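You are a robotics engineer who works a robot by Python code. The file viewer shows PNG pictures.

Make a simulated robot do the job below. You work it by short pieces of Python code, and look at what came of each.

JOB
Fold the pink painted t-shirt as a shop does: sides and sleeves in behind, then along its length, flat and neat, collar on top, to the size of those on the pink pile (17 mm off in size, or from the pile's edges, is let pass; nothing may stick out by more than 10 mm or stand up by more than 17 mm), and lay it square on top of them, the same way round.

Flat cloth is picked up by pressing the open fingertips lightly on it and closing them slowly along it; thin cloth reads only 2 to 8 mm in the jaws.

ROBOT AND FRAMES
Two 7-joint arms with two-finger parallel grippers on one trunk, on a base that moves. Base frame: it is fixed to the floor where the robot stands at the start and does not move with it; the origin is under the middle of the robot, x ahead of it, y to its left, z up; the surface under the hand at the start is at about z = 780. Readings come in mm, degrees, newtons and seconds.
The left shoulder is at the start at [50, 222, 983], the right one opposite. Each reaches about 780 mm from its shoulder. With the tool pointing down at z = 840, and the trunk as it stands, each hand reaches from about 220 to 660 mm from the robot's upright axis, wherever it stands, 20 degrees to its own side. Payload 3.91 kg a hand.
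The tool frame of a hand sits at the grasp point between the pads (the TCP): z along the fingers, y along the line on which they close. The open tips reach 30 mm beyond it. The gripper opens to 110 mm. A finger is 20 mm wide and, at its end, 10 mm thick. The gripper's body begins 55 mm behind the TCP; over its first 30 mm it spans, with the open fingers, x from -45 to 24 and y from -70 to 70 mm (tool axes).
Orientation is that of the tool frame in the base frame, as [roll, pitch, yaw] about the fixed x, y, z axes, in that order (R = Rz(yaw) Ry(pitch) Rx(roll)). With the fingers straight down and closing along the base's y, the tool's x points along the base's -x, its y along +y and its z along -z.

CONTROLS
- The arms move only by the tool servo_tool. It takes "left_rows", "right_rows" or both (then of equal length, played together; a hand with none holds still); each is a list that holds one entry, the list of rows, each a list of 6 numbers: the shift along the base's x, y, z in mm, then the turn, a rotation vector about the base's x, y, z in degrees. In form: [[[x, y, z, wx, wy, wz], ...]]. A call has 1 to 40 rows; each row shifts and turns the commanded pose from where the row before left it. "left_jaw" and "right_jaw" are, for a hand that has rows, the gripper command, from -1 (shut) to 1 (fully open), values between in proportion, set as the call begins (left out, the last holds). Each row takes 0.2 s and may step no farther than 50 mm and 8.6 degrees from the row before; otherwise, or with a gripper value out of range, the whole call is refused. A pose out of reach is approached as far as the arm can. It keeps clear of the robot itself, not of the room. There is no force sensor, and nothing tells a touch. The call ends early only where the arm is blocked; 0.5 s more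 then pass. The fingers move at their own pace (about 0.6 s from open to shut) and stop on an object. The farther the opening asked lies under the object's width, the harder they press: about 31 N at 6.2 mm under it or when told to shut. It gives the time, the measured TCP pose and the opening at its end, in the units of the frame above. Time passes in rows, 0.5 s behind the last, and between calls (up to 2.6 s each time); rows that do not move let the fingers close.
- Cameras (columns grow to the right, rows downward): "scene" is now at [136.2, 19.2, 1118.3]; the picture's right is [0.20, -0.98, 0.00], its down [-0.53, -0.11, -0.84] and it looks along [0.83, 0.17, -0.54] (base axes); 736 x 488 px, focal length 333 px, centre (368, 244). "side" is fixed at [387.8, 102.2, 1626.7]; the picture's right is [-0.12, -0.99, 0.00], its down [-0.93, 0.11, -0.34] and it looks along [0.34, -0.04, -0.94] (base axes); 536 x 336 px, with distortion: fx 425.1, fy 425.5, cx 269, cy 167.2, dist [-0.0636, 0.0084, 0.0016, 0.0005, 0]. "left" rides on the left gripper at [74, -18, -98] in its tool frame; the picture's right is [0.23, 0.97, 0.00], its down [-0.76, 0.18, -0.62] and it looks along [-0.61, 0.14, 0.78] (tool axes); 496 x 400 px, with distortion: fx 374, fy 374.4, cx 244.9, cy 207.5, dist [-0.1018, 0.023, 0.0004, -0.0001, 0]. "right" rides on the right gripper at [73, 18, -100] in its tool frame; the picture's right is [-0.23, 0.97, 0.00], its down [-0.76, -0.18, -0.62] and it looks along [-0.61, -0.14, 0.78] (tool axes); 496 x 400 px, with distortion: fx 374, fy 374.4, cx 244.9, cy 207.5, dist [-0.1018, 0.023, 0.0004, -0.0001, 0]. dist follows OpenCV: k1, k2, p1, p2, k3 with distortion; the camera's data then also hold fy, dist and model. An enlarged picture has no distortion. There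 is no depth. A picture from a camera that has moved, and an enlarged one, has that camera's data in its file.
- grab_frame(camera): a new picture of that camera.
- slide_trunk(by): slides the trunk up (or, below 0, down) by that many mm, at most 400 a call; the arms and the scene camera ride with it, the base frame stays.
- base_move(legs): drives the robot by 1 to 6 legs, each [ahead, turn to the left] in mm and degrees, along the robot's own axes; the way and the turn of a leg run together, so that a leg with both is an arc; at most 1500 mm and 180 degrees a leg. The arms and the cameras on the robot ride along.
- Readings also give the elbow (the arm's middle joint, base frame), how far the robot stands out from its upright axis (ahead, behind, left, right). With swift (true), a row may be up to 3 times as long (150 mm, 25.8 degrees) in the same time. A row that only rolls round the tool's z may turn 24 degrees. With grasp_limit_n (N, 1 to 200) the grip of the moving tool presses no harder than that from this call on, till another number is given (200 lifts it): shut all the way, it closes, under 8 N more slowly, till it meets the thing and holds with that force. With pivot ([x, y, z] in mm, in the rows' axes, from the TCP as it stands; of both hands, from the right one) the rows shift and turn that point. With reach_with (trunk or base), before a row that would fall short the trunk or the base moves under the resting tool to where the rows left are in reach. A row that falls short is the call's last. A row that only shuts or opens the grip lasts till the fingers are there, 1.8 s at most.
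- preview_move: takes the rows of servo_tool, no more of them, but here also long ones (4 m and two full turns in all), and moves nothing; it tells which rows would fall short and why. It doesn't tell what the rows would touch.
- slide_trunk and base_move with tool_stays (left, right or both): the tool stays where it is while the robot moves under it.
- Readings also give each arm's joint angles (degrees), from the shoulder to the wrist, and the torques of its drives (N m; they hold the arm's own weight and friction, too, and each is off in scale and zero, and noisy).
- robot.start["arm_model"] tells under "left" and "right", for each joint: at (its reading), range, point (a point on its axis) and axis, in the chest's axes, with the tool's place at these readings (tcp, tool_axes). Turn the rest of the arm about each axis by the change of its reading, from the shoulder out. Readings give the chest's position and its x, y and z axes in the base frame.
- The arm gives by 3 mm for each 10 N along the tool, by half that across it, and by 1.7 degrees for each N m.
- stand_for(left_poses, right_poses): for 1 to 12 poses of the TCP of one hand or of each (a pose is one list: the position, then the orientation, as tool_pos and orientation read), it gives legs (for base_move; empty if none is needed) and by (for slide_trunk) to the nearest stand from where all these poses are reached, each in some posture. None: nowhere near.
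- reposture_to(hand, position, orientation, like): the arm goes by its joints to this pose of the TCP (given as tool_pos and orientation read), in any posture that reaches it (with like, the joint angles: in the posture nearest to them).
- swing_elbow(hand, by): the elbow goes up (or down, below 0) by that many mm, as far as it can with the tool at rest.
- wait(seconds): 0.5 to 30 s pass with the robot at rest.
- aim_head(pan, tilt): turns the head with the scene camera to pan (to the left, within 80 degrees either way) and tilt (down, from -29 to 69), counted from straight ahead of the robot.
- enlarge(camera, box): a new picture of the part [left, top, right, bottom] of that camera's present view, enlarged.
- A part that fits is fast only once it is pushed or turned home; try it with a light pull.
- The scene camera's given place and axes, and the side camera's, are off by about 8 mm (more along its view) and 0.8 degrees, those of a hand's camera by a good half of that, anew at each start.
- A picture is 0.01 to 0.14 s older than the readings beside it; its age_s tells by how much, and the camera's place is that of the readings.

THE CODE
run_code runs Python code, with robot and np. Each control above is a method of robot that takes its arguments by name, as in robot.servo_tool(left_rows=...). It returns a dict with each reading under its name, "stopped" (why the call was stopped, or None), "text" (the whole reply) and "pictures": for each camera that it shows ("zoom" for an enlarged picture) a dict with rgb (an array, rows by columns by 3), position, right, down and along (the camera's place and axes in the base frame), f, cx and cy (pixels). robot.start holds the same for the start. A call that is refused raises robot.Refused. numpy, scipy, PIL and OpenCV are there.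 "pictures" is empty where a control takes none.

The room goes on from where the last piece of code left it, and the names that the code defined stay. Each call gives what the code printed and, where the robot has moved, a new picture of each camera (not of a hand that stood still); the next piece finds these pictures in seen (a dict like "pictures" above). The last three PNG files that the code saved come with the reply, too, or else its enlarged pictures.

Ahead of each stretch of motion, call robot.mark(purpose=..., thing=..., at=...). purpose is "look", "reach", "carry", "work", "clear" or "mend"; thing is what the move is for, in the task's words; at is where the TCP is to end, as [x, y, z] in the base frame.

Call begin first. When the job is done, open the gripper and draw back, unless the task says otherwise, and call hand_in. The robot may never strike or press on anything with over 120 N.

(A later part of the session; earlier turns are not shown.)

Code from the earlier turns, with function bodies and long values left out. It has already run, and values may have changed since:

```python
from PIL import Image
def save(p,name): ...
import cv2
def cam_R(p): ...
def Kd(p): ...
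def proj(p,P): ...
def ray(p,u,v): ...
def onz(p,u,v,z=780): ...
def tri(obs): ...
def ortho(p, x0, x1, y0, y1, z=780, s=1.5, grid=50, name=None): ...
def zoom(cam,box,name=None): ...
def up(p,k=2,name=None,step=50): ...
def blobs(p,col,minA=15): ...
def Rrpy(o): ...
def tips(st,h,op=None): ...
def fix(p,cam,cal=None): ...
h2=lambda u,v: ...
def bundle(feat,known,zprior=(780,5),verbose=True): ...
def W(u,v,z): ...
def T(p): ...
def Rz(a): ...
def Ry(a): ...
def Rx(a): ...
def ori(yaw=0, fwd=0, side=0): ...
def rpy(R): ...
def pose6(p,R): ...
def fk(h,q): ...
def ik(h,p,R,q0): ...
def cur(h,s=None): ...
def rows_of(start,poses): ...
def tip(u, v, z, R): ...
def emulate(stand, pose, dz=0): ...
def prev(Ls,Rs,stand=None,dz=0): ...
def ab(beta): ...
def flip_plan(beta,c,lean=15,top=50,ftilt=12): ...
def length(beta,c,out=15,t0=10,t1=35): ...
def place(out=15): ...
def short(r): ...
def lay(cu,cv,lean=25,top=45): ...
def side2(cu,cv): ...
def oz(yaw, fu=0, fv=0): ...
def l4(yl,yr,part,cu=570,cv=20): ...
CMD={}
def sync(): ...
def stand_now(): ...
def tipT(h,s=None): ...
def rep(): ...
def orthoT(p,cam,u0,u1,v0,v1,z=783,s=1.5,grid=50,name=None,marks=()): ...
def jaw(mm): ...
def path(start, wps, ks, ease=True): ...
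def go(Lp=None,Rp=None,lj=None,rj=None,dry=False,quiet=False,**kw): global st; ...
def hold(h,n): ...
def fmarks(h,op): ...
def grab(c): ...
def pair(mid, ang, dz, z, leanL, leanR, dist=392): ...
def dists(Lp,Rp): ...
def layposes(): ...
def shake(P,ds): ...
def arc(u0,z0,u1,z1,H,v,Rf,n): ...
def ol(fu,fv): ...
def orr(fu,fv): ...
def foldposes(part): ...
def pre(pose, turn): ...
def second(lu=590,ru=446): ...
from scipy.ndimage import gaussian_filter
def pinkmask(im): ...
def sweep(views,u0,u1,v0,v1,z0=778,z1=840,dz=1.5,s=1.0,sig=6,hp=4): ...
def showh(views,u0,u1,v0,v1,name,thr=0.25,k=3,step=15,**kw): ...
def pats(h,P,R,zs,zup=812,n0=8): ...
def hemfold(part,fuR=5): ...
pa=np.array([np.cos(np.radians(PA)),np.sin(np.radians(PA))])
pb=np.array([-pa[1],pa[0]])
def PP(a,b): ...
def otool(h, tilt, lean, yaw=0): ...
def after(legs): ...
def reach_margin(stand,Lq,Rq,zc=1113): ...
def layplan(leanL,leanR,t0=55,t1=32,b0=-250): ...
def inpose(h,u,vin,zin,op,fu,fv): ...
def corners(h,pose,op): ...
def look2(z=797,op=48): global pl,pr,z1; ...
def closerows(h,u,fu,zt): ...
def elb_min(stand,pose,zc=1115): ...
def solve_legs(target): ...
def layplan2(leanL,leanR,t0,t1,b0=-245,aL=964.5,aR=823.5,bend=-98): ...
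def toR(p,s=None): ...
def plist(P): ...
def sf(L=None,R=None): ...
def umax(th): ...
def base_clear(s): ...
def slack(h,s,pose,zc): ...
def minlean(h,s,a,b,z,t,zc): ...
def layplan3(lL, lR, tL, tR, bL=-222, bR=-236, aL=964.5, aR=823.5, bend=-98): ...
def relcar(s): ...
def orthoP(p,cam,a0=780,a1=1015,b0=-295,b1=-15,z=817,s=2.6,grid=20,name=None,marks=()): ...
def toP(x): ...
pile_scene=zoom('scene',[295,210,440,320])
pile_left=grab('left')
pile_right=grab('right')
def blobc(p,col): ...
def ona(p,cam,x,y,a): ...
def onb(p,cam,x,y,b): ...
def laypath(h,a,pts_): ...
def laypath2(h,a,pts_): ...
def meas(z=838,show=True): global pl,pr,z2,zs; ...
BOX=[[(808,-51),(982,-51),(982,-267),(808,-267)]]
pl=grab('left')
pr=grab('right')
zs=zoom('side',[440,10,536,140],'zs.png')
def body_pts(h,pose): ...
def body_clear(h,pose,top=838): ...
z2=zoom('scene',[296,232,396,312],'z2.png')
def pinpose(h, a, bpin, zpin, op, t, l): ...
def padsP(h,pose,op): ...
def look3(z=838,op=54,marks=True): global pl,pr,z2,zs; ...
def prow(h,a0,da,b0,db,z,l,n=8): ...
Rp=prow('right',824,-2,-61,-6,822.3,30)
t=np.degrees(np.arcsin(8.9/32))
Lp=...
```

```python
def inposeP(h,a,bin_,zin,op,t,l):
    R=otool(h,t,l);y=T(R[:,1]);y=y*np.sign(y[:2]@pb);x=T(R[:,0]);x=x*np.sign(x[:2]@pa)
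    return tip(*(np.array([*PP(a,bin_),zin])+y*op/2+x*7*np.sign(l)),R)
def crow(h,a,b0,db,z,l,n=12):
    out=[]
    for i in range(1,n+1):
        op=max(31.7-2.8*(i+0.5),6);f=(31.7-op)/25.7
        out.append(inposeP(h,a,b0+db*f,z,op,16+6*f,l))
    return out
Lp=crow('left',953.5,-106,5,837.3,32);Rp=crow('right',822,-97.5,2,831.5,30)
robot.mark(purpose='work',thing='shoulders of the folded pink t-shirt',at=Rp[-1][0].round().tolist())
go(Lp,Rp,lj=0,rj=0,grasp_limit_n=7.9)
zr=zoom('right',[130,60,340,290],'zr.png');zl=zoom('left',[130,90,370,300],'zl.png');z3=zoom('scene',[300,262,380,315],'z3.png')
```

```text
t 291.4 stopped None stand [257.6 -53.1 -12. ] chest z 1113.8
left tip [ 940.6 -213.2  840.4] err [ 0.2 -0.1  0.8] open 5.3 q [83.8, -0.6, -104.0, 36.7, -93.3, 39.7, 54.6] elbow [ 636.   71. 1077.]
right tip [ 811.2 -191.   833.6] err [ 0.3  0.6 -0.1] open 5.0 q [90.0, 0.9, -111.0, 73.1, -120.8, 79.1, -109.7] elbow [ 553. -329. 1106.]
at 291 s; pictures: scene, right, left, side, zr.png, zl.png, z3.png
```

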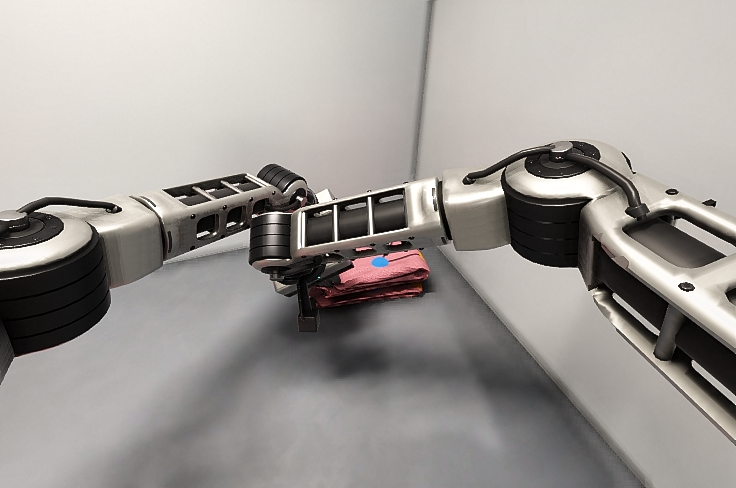

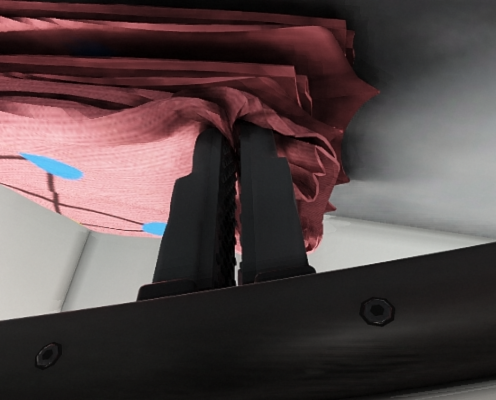

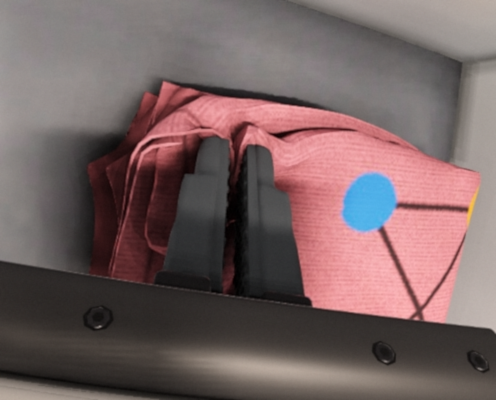

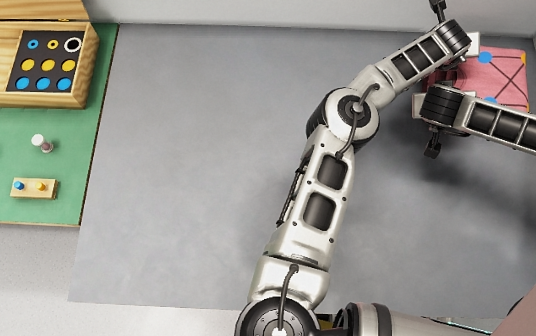

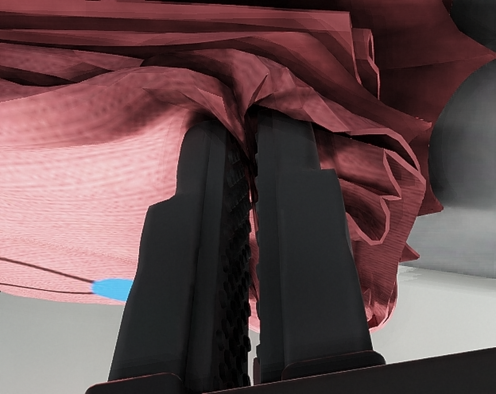

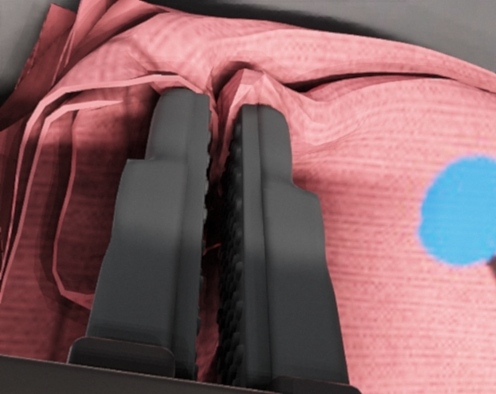

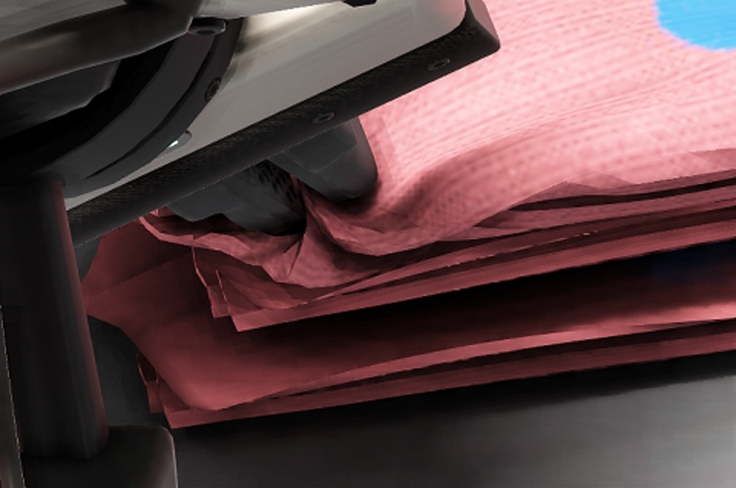

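```python
Lp=hold('left',1)+path(CMD['left'],[inposeP('left',955,-96,852,6,24,32)],[5]);Rp=hold('right',1)+path(CMD['right'],[inposeP('right',821,-90,848,6,24,30)],[5])
robot.mark(purpose='work',thing='collar half of the pink t-shirt',at=Rp[-1][0].round().tolist())
go(Lp,Rp,lj=0,rj=0,grasp_limit_n=12)
zr=zoom('right',[130,30,360,270],'zr.png');zl=zoom('left',[110,70,370,300],'zl.png');z3=zoom('scene',[300,258,380,315],'z3.png')
```

```text
t 293.1 stopped None stand [257.6 -53.1 -12. ] chest z 1113.8
left tip [ 943.2 -208.2  854.6] err [ 0.6 -0.2  0.5] open 5.0 q [85.2, 2.0, -103.1, 40.0, -92.7, 39.7, 55.1] elbow [ 640.   83. 1084.]
right tip [ 810.5 -186.   849.5] err [-0.   0.  -0.6] open 4.0 q [91.5, -0.7, -110.7, 72.5, -119.5, 81.8, -110.6] elbow [ 554. -320. 1115.]
at 293 s; pictures: scene, right, left, side, zr.png, zl.png, z3.png
```

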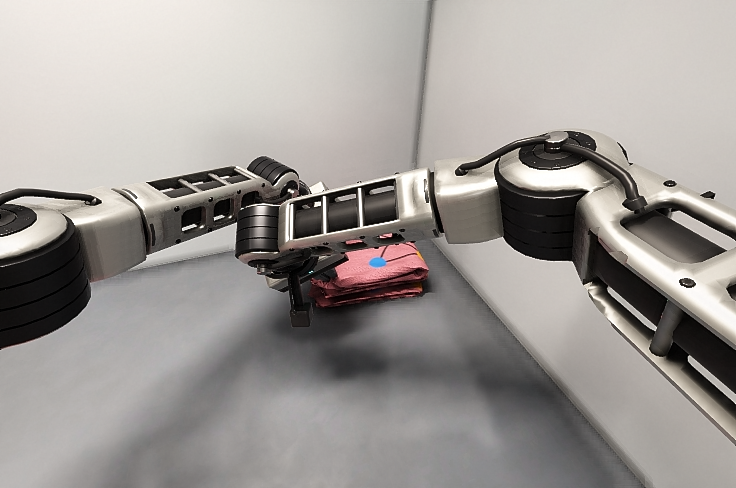

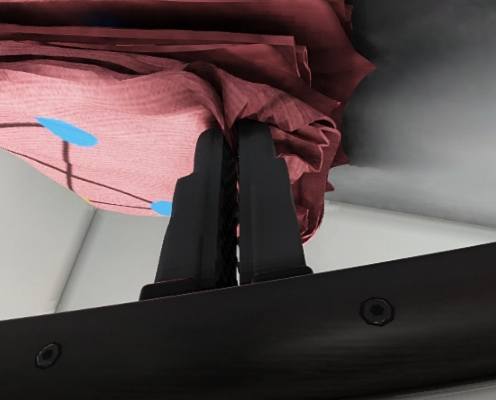

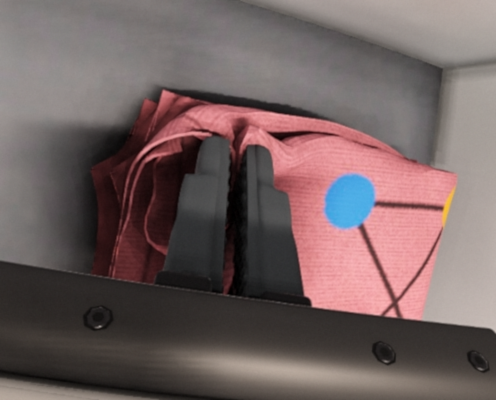

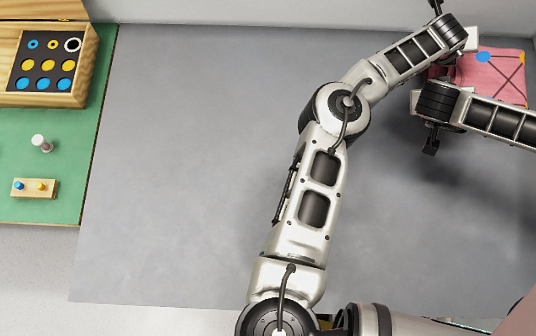

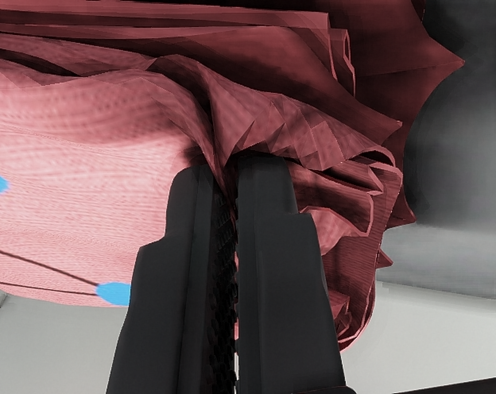

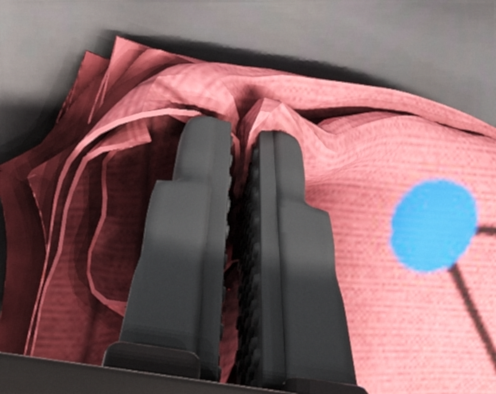

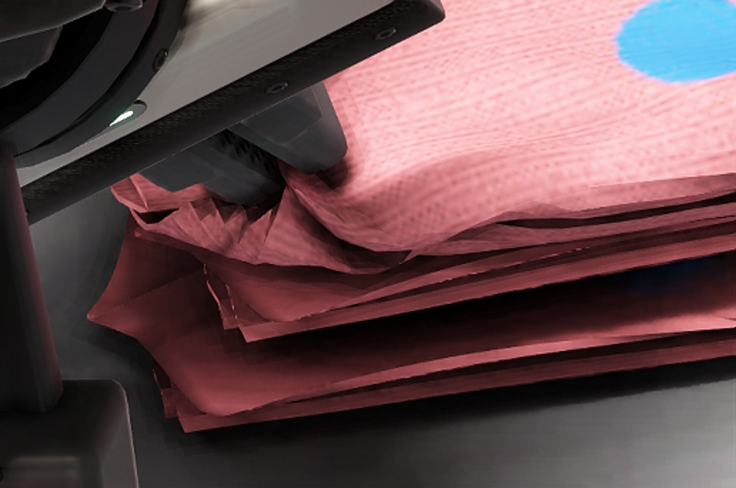

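```python
meas(842)
Image.fromarray(orthoP(zs,'side',z=842,s=3.5,marks=BOX)).save('o.png')
a=orthoP(pl,'left',870,1000,-200,-25,z=842,s=4,marks=BOX);b=orthoP(pr,'right',790,920,-200,-25,z=835,s=4,marks=BOX)
Image.fromarray(np.concatenate([a,b],1)).save('h.png')
```

```text
scene blue [[846.5, -178.1, 842.0]]
side blue [[956.9, -169.4, 842.0]]
left blue [[950.4, -175.8, 842.0]]
right blue [[858.2, -194.1, 842.0], [976.5, -187.6, 842.0]]
at 293 s; pictures: o.png, h.png
```

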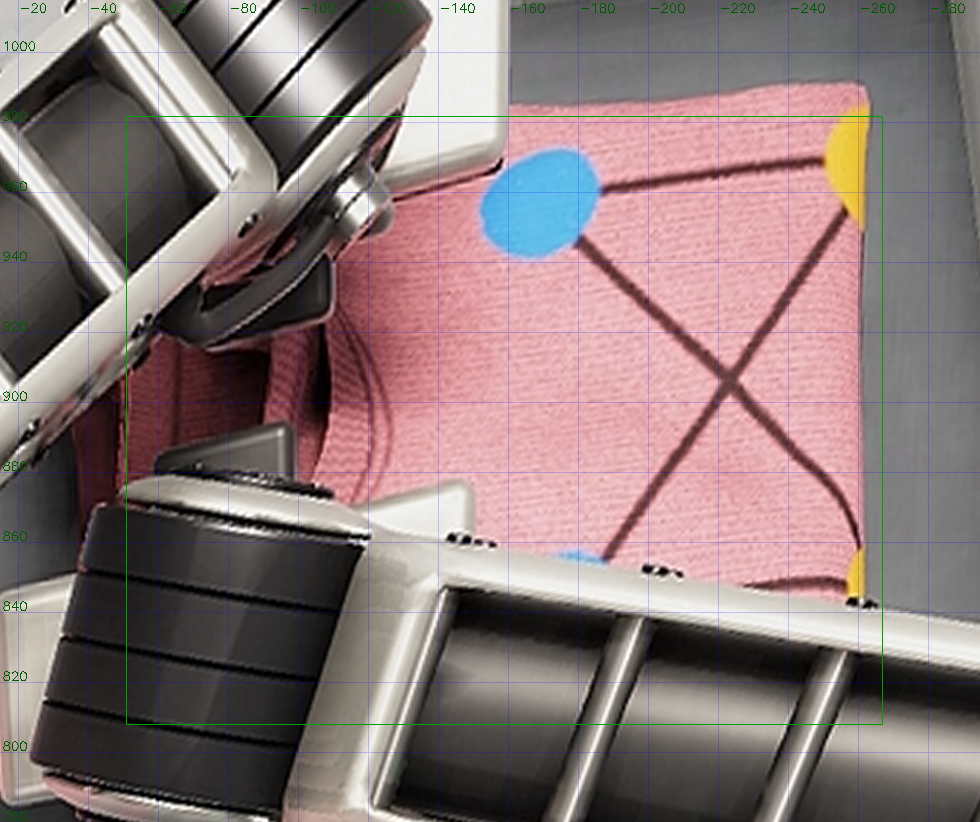

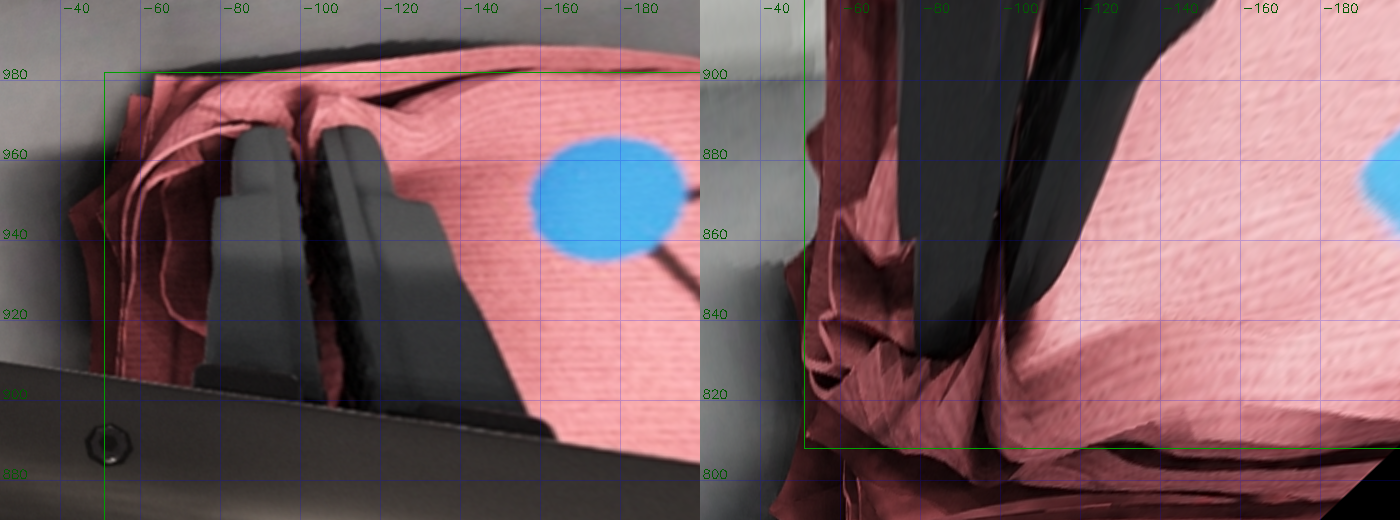

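```python
Lp=path(CMD['left'],[inposeP('left',957,-89,850,6,28,31)],[5]);Rp=path(CMD['right'],[inposeP('right',819,-79,846,6,28,29)],[5])
robot.mark(purpose='work',thing='collar half of the pink t-shirt',at=Rp[-1][0].round().tolist())
go(Lp,Rp)
meas(842)
Image.fromarray(orthoP(zs,'side',z=842,s=3.5,marks=BOX)).save('o.png')
a=orthoP(pl,'left',870,1000,-200,-25,z=842,s=4,marks=BOX);b=orthoP(pr,'right',790,920,-200,-25,z=835,s=4,marks=BOX)
Image.fromarray(np.concatenate([a,b],1)).save('h.png')
```

```text
t 294.8 stopped None stand [257.6 -53.1 -12. ] chest z 1113.8
left tip [ 946.1 -200.7  852.1] err [0.5 0.7 0.3] open 5.0 q [83.6, 5.2, -100.4, 41.7, -90.2, 37.1, 51.9] elbow [ 642.  100. 1077.]
right tip [ 810.1 -175.1  847.5] err [ 0.2 -0.4 -0.1] open 4.0 q [90.8, -5.5, -111.6, 67.2, -118.4, 84.5, -112.9] elbow [ 556. -296. 1111.]
scene blue [[846.2, -167.6, 842.0]]
side blue [[955.4, -161.1, 842.0], [852.1, -170.0, 842.0]]
left blue [[949.1, -167.8, 842.0]]
right blue [[859.8, -187.4, 842.0], [975.0, -179.8, 842.0]]
at 295 s; pictures: scene, right, left, side, o.png, h.png
```

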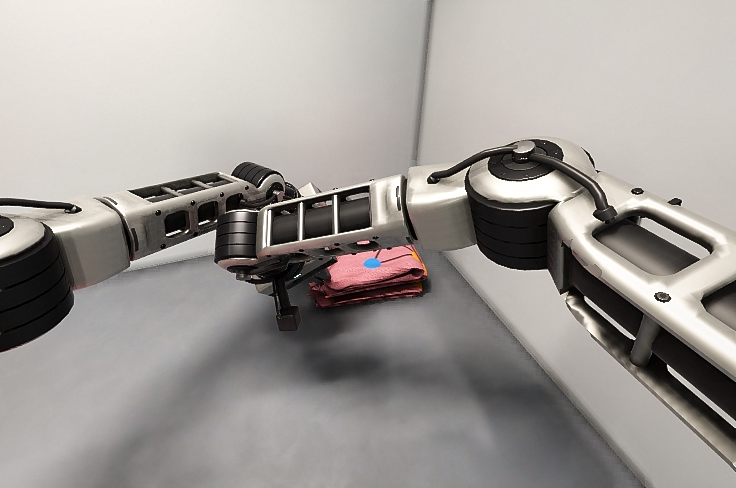

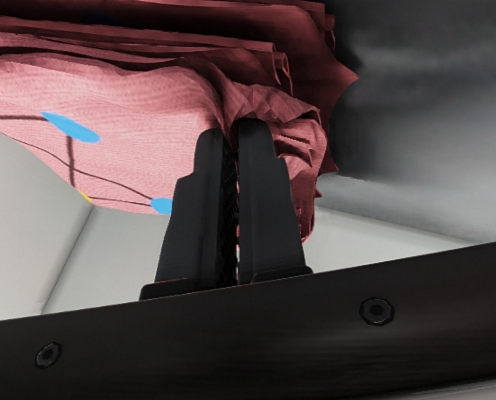

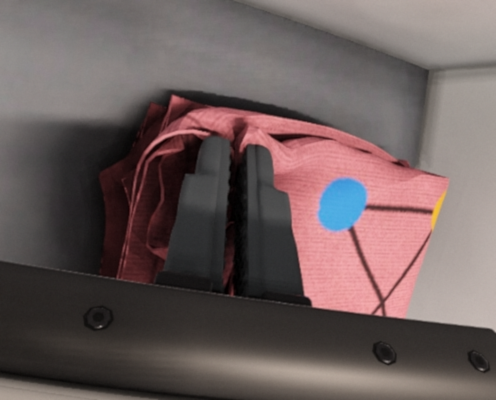

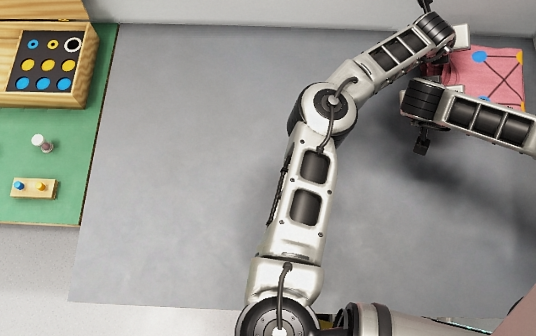

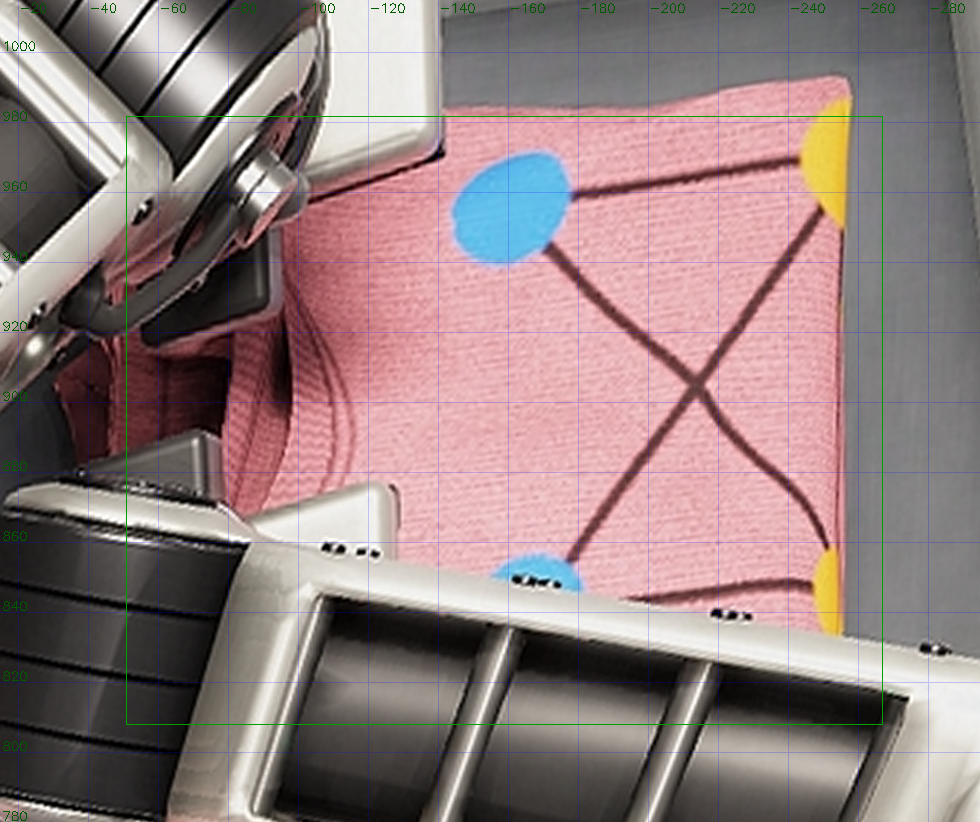

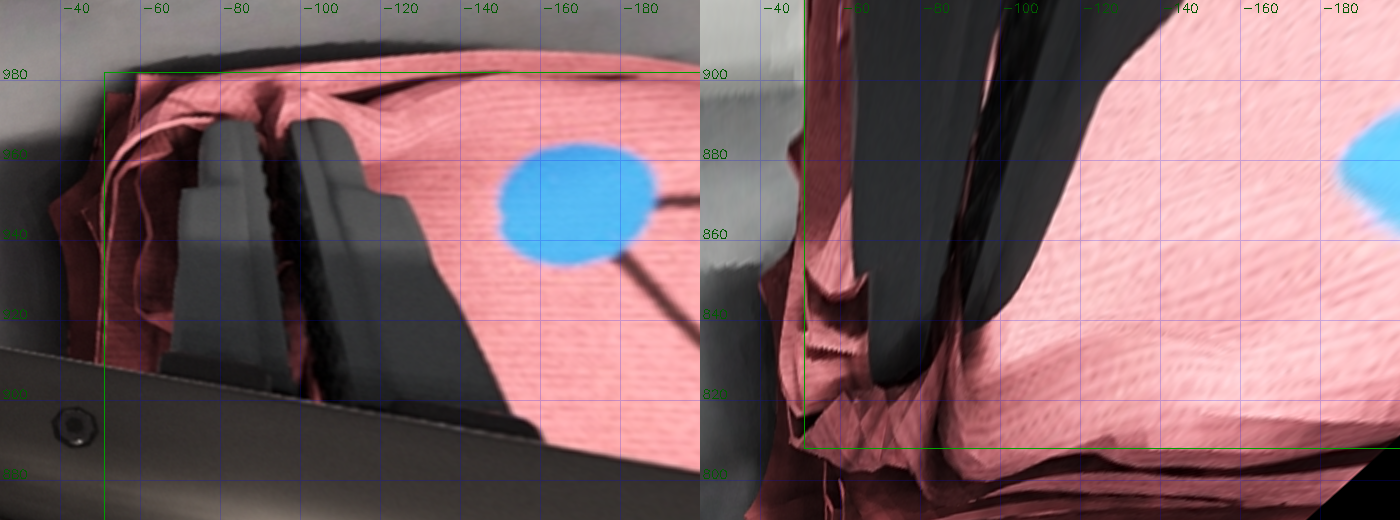

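```python
Lp=path(CMD['left'],[inposeP('left',958,-96,843,6,34,30)],[5]);Rp=path(CMD['right'],[inposeP('right',819,-86,839,6,34,28)],[5])
robot.mark(purpose='work',thing='collar half of the pink t-shirt',at=Rp[-1][0].round().tolist())
go(Lp,Rp)
meas(842)
Image.fromarray(orthoP(zs,'side',z=842,s=3.5,marks=BOX)).save('o.png')
a=orthoP(pl,'left',870,1000,-200,-25,z=842,s=4,marks=BOX);b=orthoP(pr,'right',790,920,-200,-25,z=835,s=4,marks=BOX)
Image.fromarray(np.concatenate([a,b],1)).save('h.png')
```

```text
t 296.4 stopped None stand [257.6 -53.1 -12. ] chest z 1113.9
left tip [ 946.3 -208.6  844.5] err [ 0.6 -0.3  0.3] open 4.7 q [80.2, 5.2, -95.6, 38.8, -85.3, 34.5, 45.2] elbow [ 640.  100. 1061.]
right tip [ 808.8 -180.5  840.1] err [-0.3  1.1  0.1] open 3.7 q [89.5, -9.3, -114.3, 62.1, -118.3, 87.3, -115.9] elbow [ 557. -276. 1103.]
scene blue [[844.7, -170.1, 842.0]]
side blue [[953.6, -163.5, 842.0], [843.8, -170.7, 842.0]]
left blue [[948.0, -170.7, 842.0]]
right blue [[865.3, -197.2, 842.0], [972.9, -184.6, 842.0]]
at 296 s; pictures: scene, right, left, side, o.png, h.png
```

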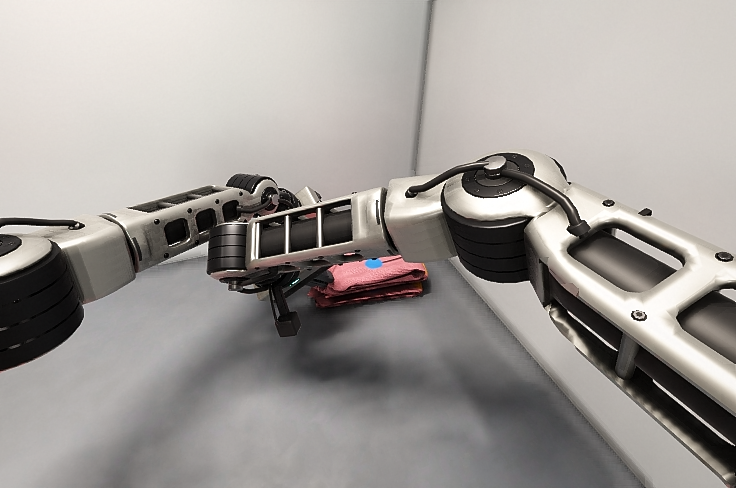

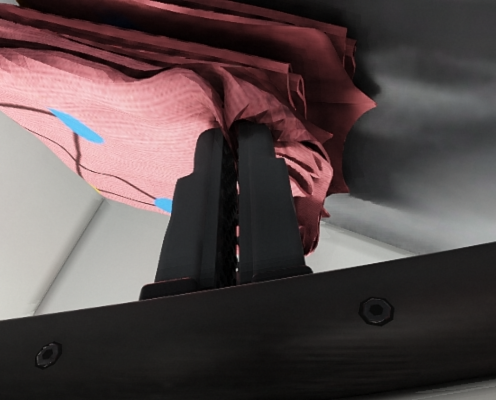

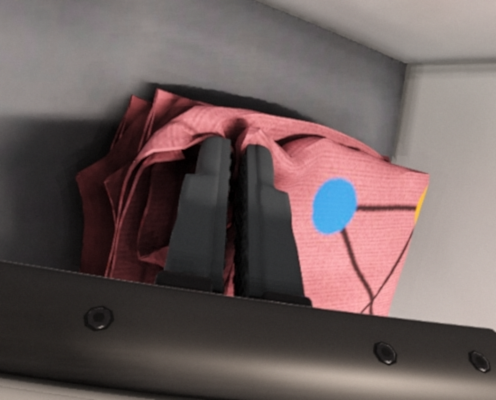

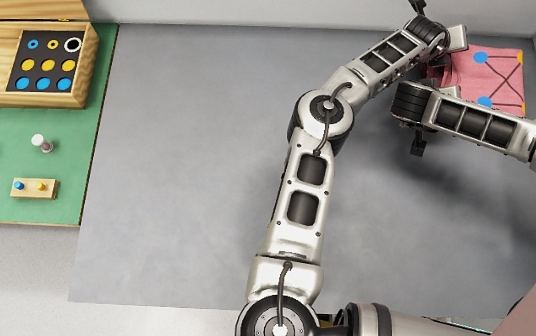

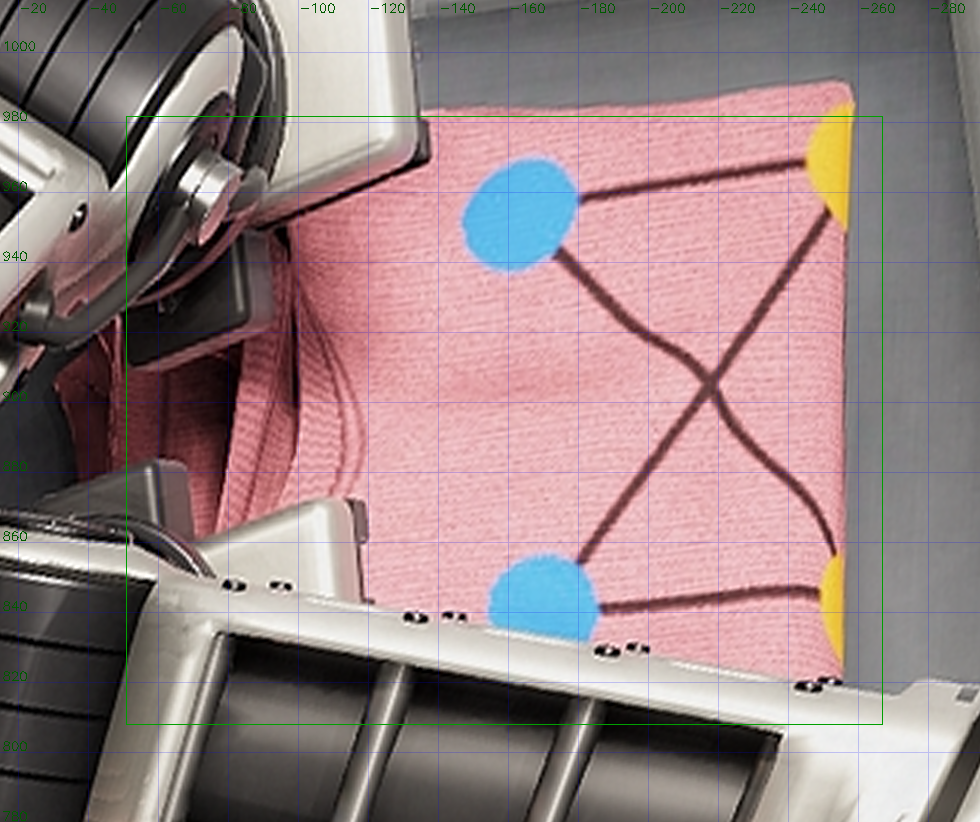

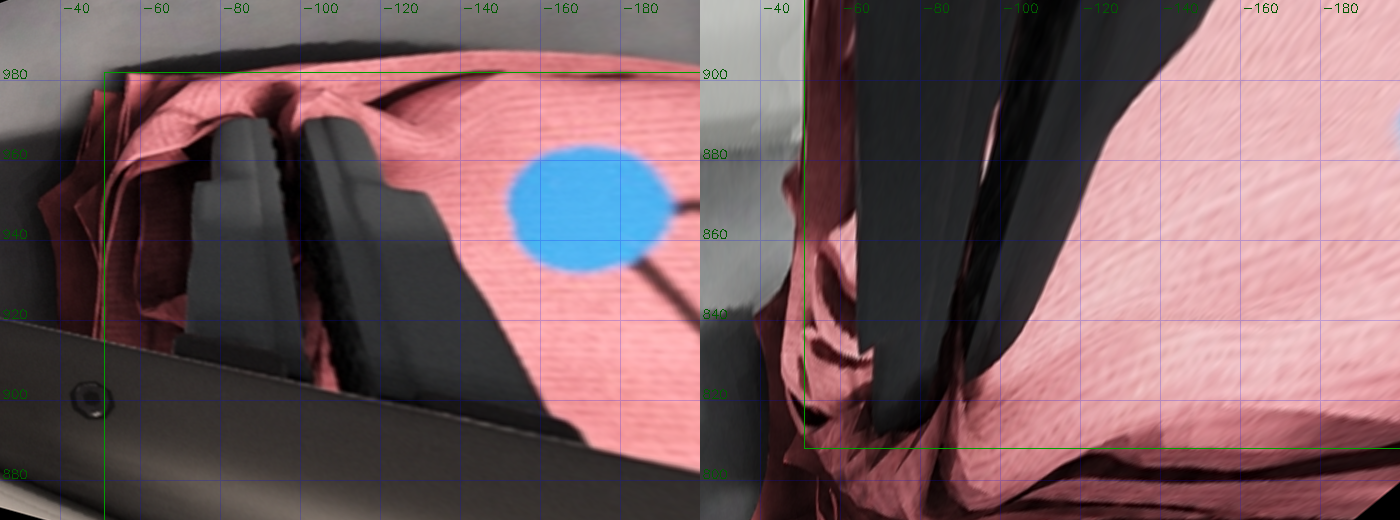

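```python
Lp=path(CMD['left'],[inposeP('left',958,-101,862,26,32,30),inposeP('left',955,-95,905,26,30,29)],[4,9]);Rp=path(CMD['right'],[inposeP('right',819,-91,858,26,30,28),inposeP('right',816,-90,905,26,22,27)],[4,9])
robot.mark(purpose='clear',thing='shoulders of the folded pink t-shirt',at=Rp[-1][0].round().tolist())
go(Lp,Rp,lj=26,rj=26)
meas(842)
z3=zoom('scene',[296,235,440,315],'z3.png')
a=orthoP(pl,'left',870,1000,-200,-25,z=842,s=4,marks=BOX);b=orthoP(pr,'right',790,920,-200,-25,z=835,s=4,marks=BOX)
Image.fromarray(np.concatenate([a,b],1)).save('h.png')
```

```text
t 298.8 stopped None stand [257.6 -53.1 -12. ] chest z 1113.8
left tip [ 944.9 -198.4  901.2] err [ 0.9  0.2 -0.3] open 25.7 q [87.7, 7.9, -96.7, 44.7, -86.3, 42.5, 49.8] elbow [ 647.  113. 1099.]
right tip [ 806.7 -175.8  903.3] err [-0.2  0.7  0.1] open 25.7 q [96.8, -0.4, -105.5, 72.6, -112.5, 86.3, -114.9] elbow [ 553. -321. 1144.]
scene blue [[956.4, -167.9, 842.0], [844.1, -174.1, 842.0]]
side blue [[955.1, -166.7, 842.0]]
left blue [[955.3, -185.9, 842.0]]
right blue [[844.2, -180.5, 842.0]]
at 299 s; pictures: scene, right, left, side, o.png, z3.png, h.png
```

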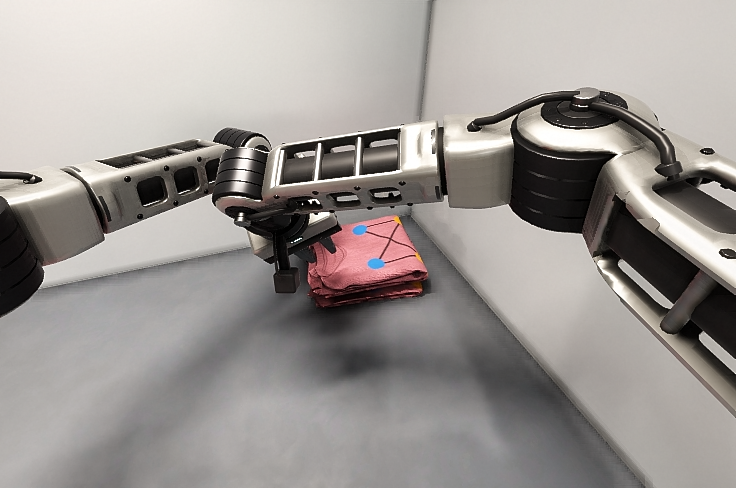

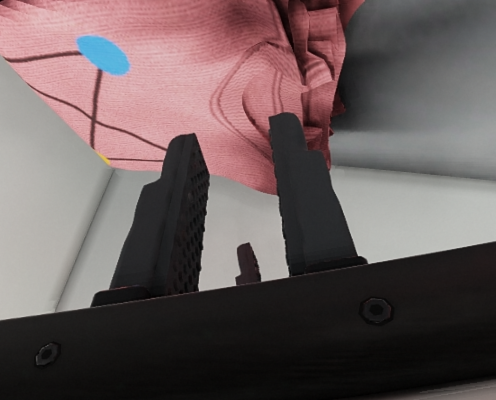

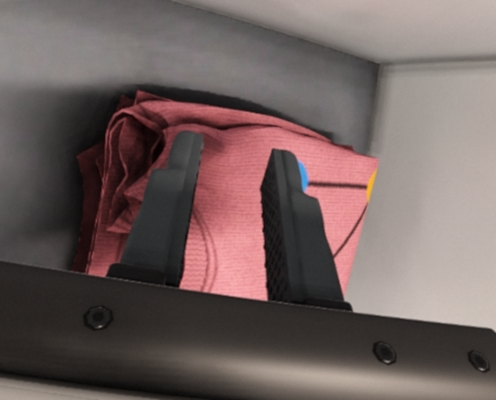

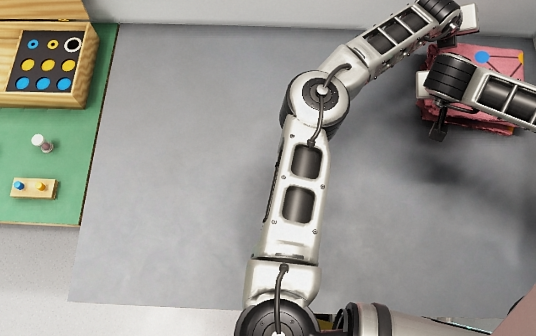

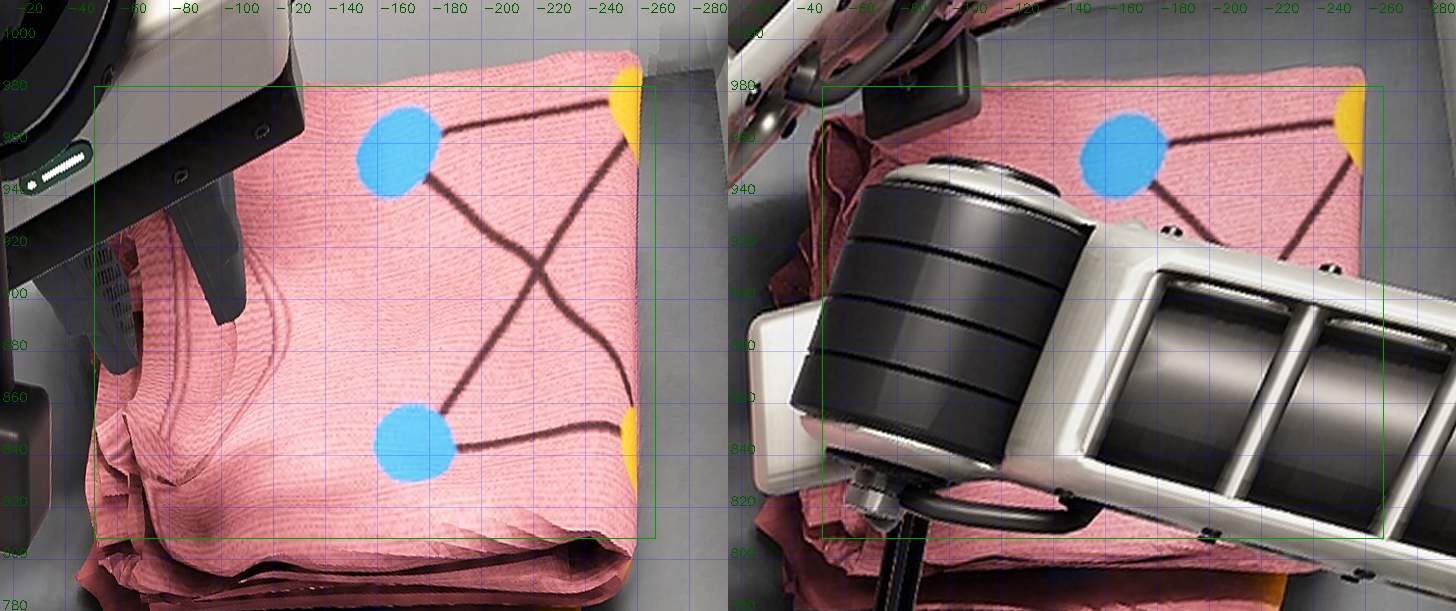

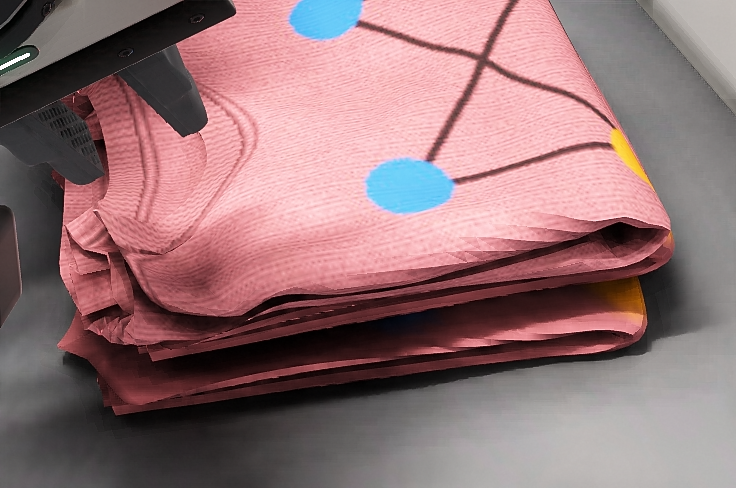

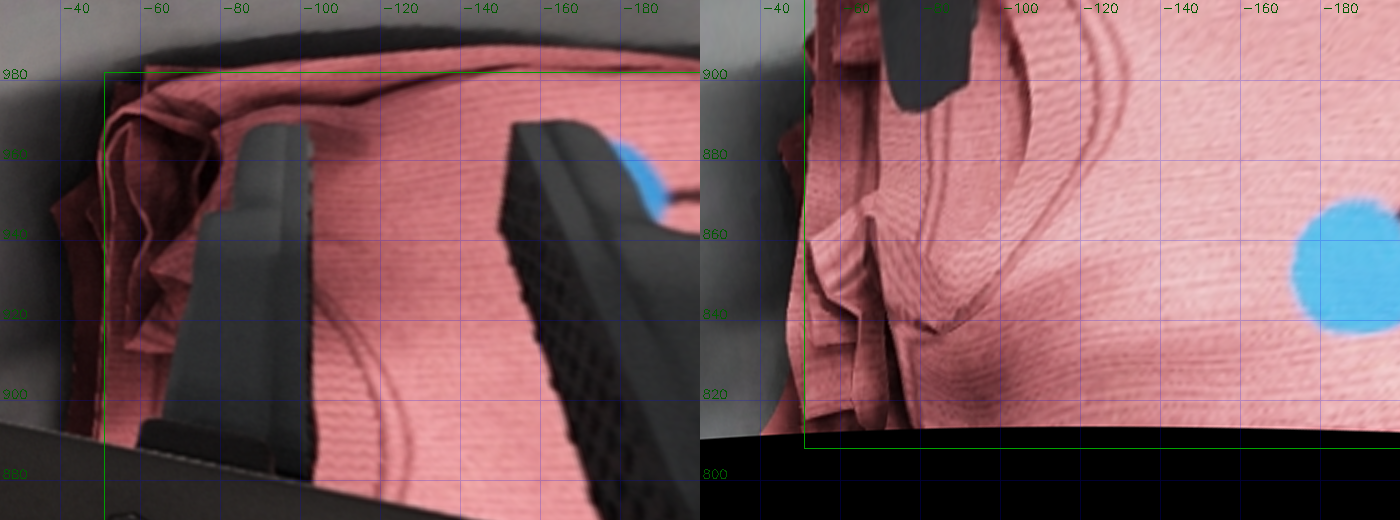

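```python
zr=zoom('right',[220,0,370,120],'zr.png');zl=zoom('left',[70,85,230,240],'zl.png');z3=zoom('scene',[300,252,360,305],'z3.png')
```

```text
at 299 s; pictures: zr.png, zl.png, z3.png
```

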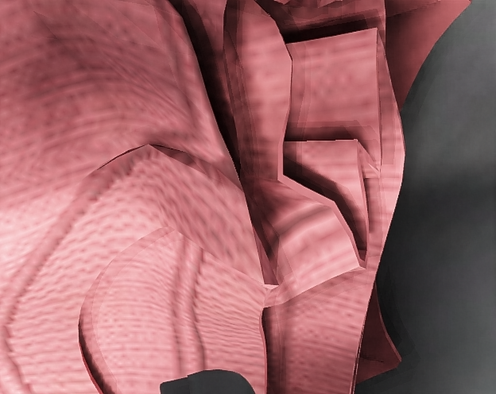

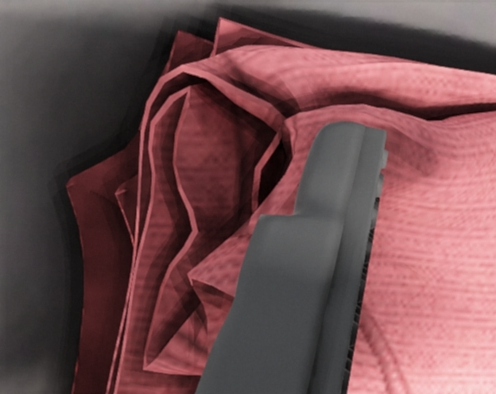

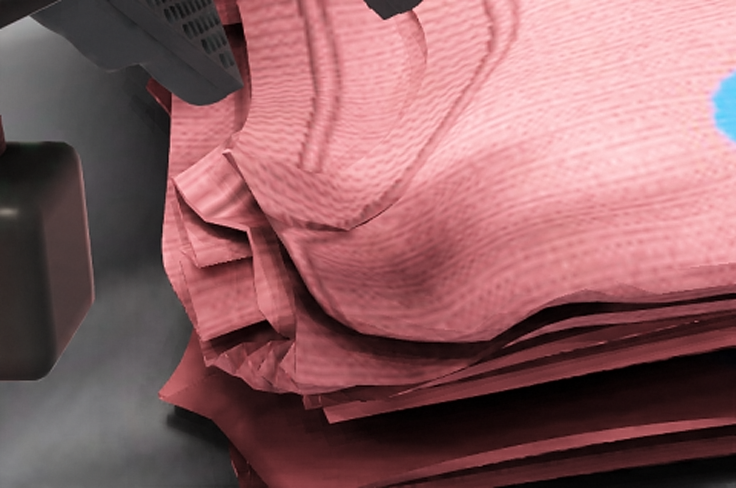

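```python
def sweepP(views,z0=822,z1=868,dz=1.0,s=1.0,sig=5,hp=4,a0=795,a1=1000,b0=-280,b1=-35):
    zs_=np.arange(z0,z1,dz);cost=[]
    for z in zs_:
        G=[];M=[]
        for p,c in views:
            im=orthoP(p,c,a0,a1,b0,b1,z=z,s=s*2,grid=0).astype(np.float32)
            im=cv2.resize(im,None,fx=.5,fy=.5,interpolation=cv2.INTER_AREA)
            sat=(im.max(2)-im.min(2))/(im.max(2)+1);m=((sat>0.13)&(im.max(2)>45)).astype(np.uint8)
            m=cv2.morphologyEx(m,cv2.MORPH_CLOSE,np.ones((5,5)));m=cv2.erode(m,np.ones((3,3))).astype(np.float32)
            g=np.log(im[...,1]+im[...,0]*0.5+10);g=gaussian_filter(g*m,0.6*s)/(gaussian_filter(m,0.6*s)+1e-3)
            g=(g-gaussian_filter(g*m,hp*s)/(gaussian_filter(m,hp*s)+1e-3))*m
            G.append(g);M.append(m)
        num=0;den=0
        for i in range(len(G)):
            for j in range(i):
                m=M[i]*M[j];f=lambda a:gaussian_filter(a*m,sig*s)
                w=f(1.0+0*m);num=num+w*f(G[i]*G[j])/np.sqrt((f(G[i]**2)+2e-5)*(f(G[j]**2)+2e-5));den=den+w
        cost.append(num/(den+0.4))
    cost=np.array(cost);return zs_[cost.argmax(0)],cost.max(0)
def showP(views,name,thr=0.25,k=4,step=12,zref=843,**kw):
    Z,C=sweepP(views,**kw)
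    im=orthoP(*views[0],795,1000,-280,-35,z=zref,s=k,grid=20,marks=BOX)
    for i in range(step//2,Z.shape[0],step):
        for j in range(step//2,Z.shape[1],step):
            c=C[max(i-3,0):i+4,max(j-3,0):j+4];z=Z[max(i-3,0):i+4,max(j-3,0):j+4]
            if c.max()>thr: cv2.putText(im,str(int(z.flat[c.argmax()]-817)),(j*k-9,i*k+5),0,0.5,(0,0,0) if c.max()>0.45 else (0,90,255),1,cv2.LINE_AA)
    Image.fromarray(im).save(name);return Z,C
zsc=zoom('scene',[296,205,440,315])
Z,C=showP([(zsc,'scene'),(zs,'side'),(pl,'left'),(pr,'right')],'hm.png')
Z0,C0=showP([(pile_scene,'scene'),(pile_left,'left'),(pile_right,'right')],'hm0.png',z0=800,z1=835,zref=817)
```

```text
at 299 s; pictures: hm.png, hm0.png
```

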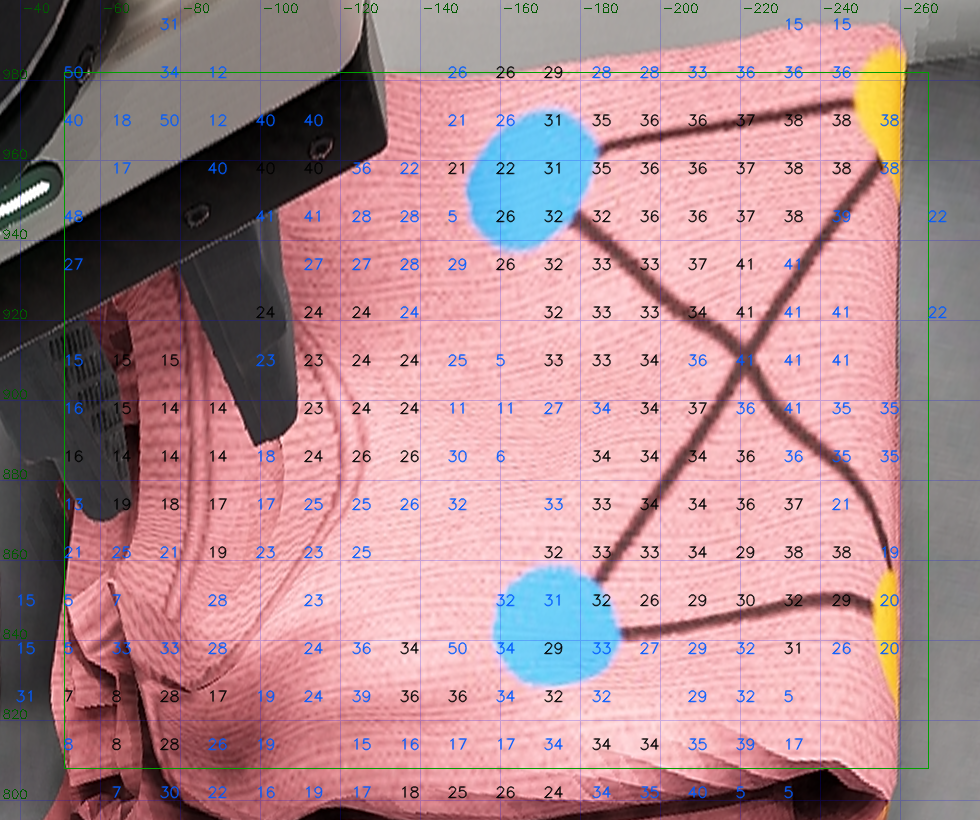

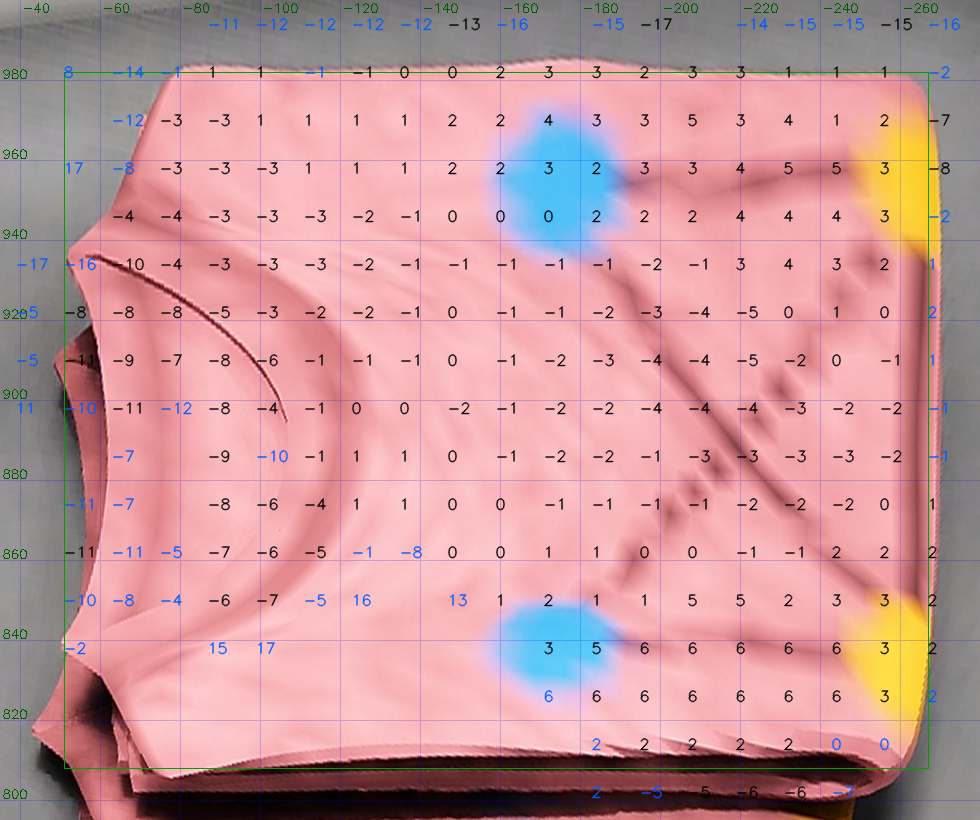

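```python
def cpose(h,a,b,z,lean,yaw):
    # both fingertips level; (a,b,z) is the middle between their lowest corners
    R=otool(h,0,lean,yaw);x=T(R[:,0]);x=x*np.sign(x[2]) if abs(x[2])>1e-6 else x*0
    return tip(*(np.array([*PP(a,b),z])+x*7),R)
def tipsP(h,pose,op):
    p,R=pose;t=p+R[:,2]*30;x=R[:,0]*np.sign(R[2,0])
    return [toP(t+R[:,1]*s*(op/2+5)-x*7).round(1) for s in(1,-1)]
LS=[cpose('left',948,-120,862,38,-45),cpose('left',948,-116,837,38,-45),cpose('left',949,-75,833,38,-45),cpose('left',950,-48,832,38,-45),cpose('left',945,-30,880,38,-45)]
Rw=cpose('right',770,-120,915,8,-25)
print(tipsP('left',LS[1],22),reach_margin(stand_now(),LS,[Rw]),elb_min(stand_now(),Rw),body_clear('left',LS[1],858))
print(short(prev(LS,[Rw]*5)))
Lw=cpose('left',860,130,930,20,-45)
RS=[cpose('right',835,-120,862,15,-45),cpose('right',835,-116,834,15,-45),cpose('right',835,-48,829,15,-45),cpose('right',835,-40,880,15,-45)]
print(tipsP('right',RS[1],22),[elb_min(stand_now(),p) for p in RS],short(prev([Lw]*4,RS)))
for a,ln,yw in[(825,15,-60),(860,18,-55),(895,24,-45),(930,32,-38),(965,40,-30)]:
    p=cpose('right',a,-232,834,ln,yw)
    print(a,tipsP('right',p,30),elb_min(stand_now(),p),body_clear('right',p,858),short(prev([Lw]*2,[RS[-1],p])))
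```

```text
[array([ 936.7, -127.3,  837. ]), array([ 959.3, -104.7,  837. ])] [[575, 577, 564, 557, 541], [476]] (-408, 476) pile 21 table 99 back 60 right 205
OK
[array([ 846.3, -104.7,  834. ]), array([ 823.7, -127.3,  834. ])] [(-350, 533), (-343, 537), (-272, 563), (-269, 562)] OK
825 [array([ 842.3, -222. ,  834. ]), array([ 807.7, -242. ,  834. ])] (-423, 515) pile 54 table 132 back 164 right 71 OK
860 [array([ 876.4, -220.5,  834. ]), array([ 843.6, -243.5,  834. ])] (-395, 540) pile 52 table 130 back 132 right 67 OK
895 [array([ 909.1, -217.9,  834. ]), array([ 880.9, -246.1,  834. ])] (-374, 554) pile 41 table 119 back 107 right 63 OK
930 [array([ 942.3, -216.2,  834. ]), array([ 917.7, -247.8,  834. ])] (-354, 563) pile 22 table 100 back 86 right 63 OK
965 [array([ 975. , -214.7,  834. ]), array([ 955. , -249.3,  834. ])] (-341, 571) pile 1 table 79 back 70 right 61 OK
at 299 s; pictures: scene, side
```

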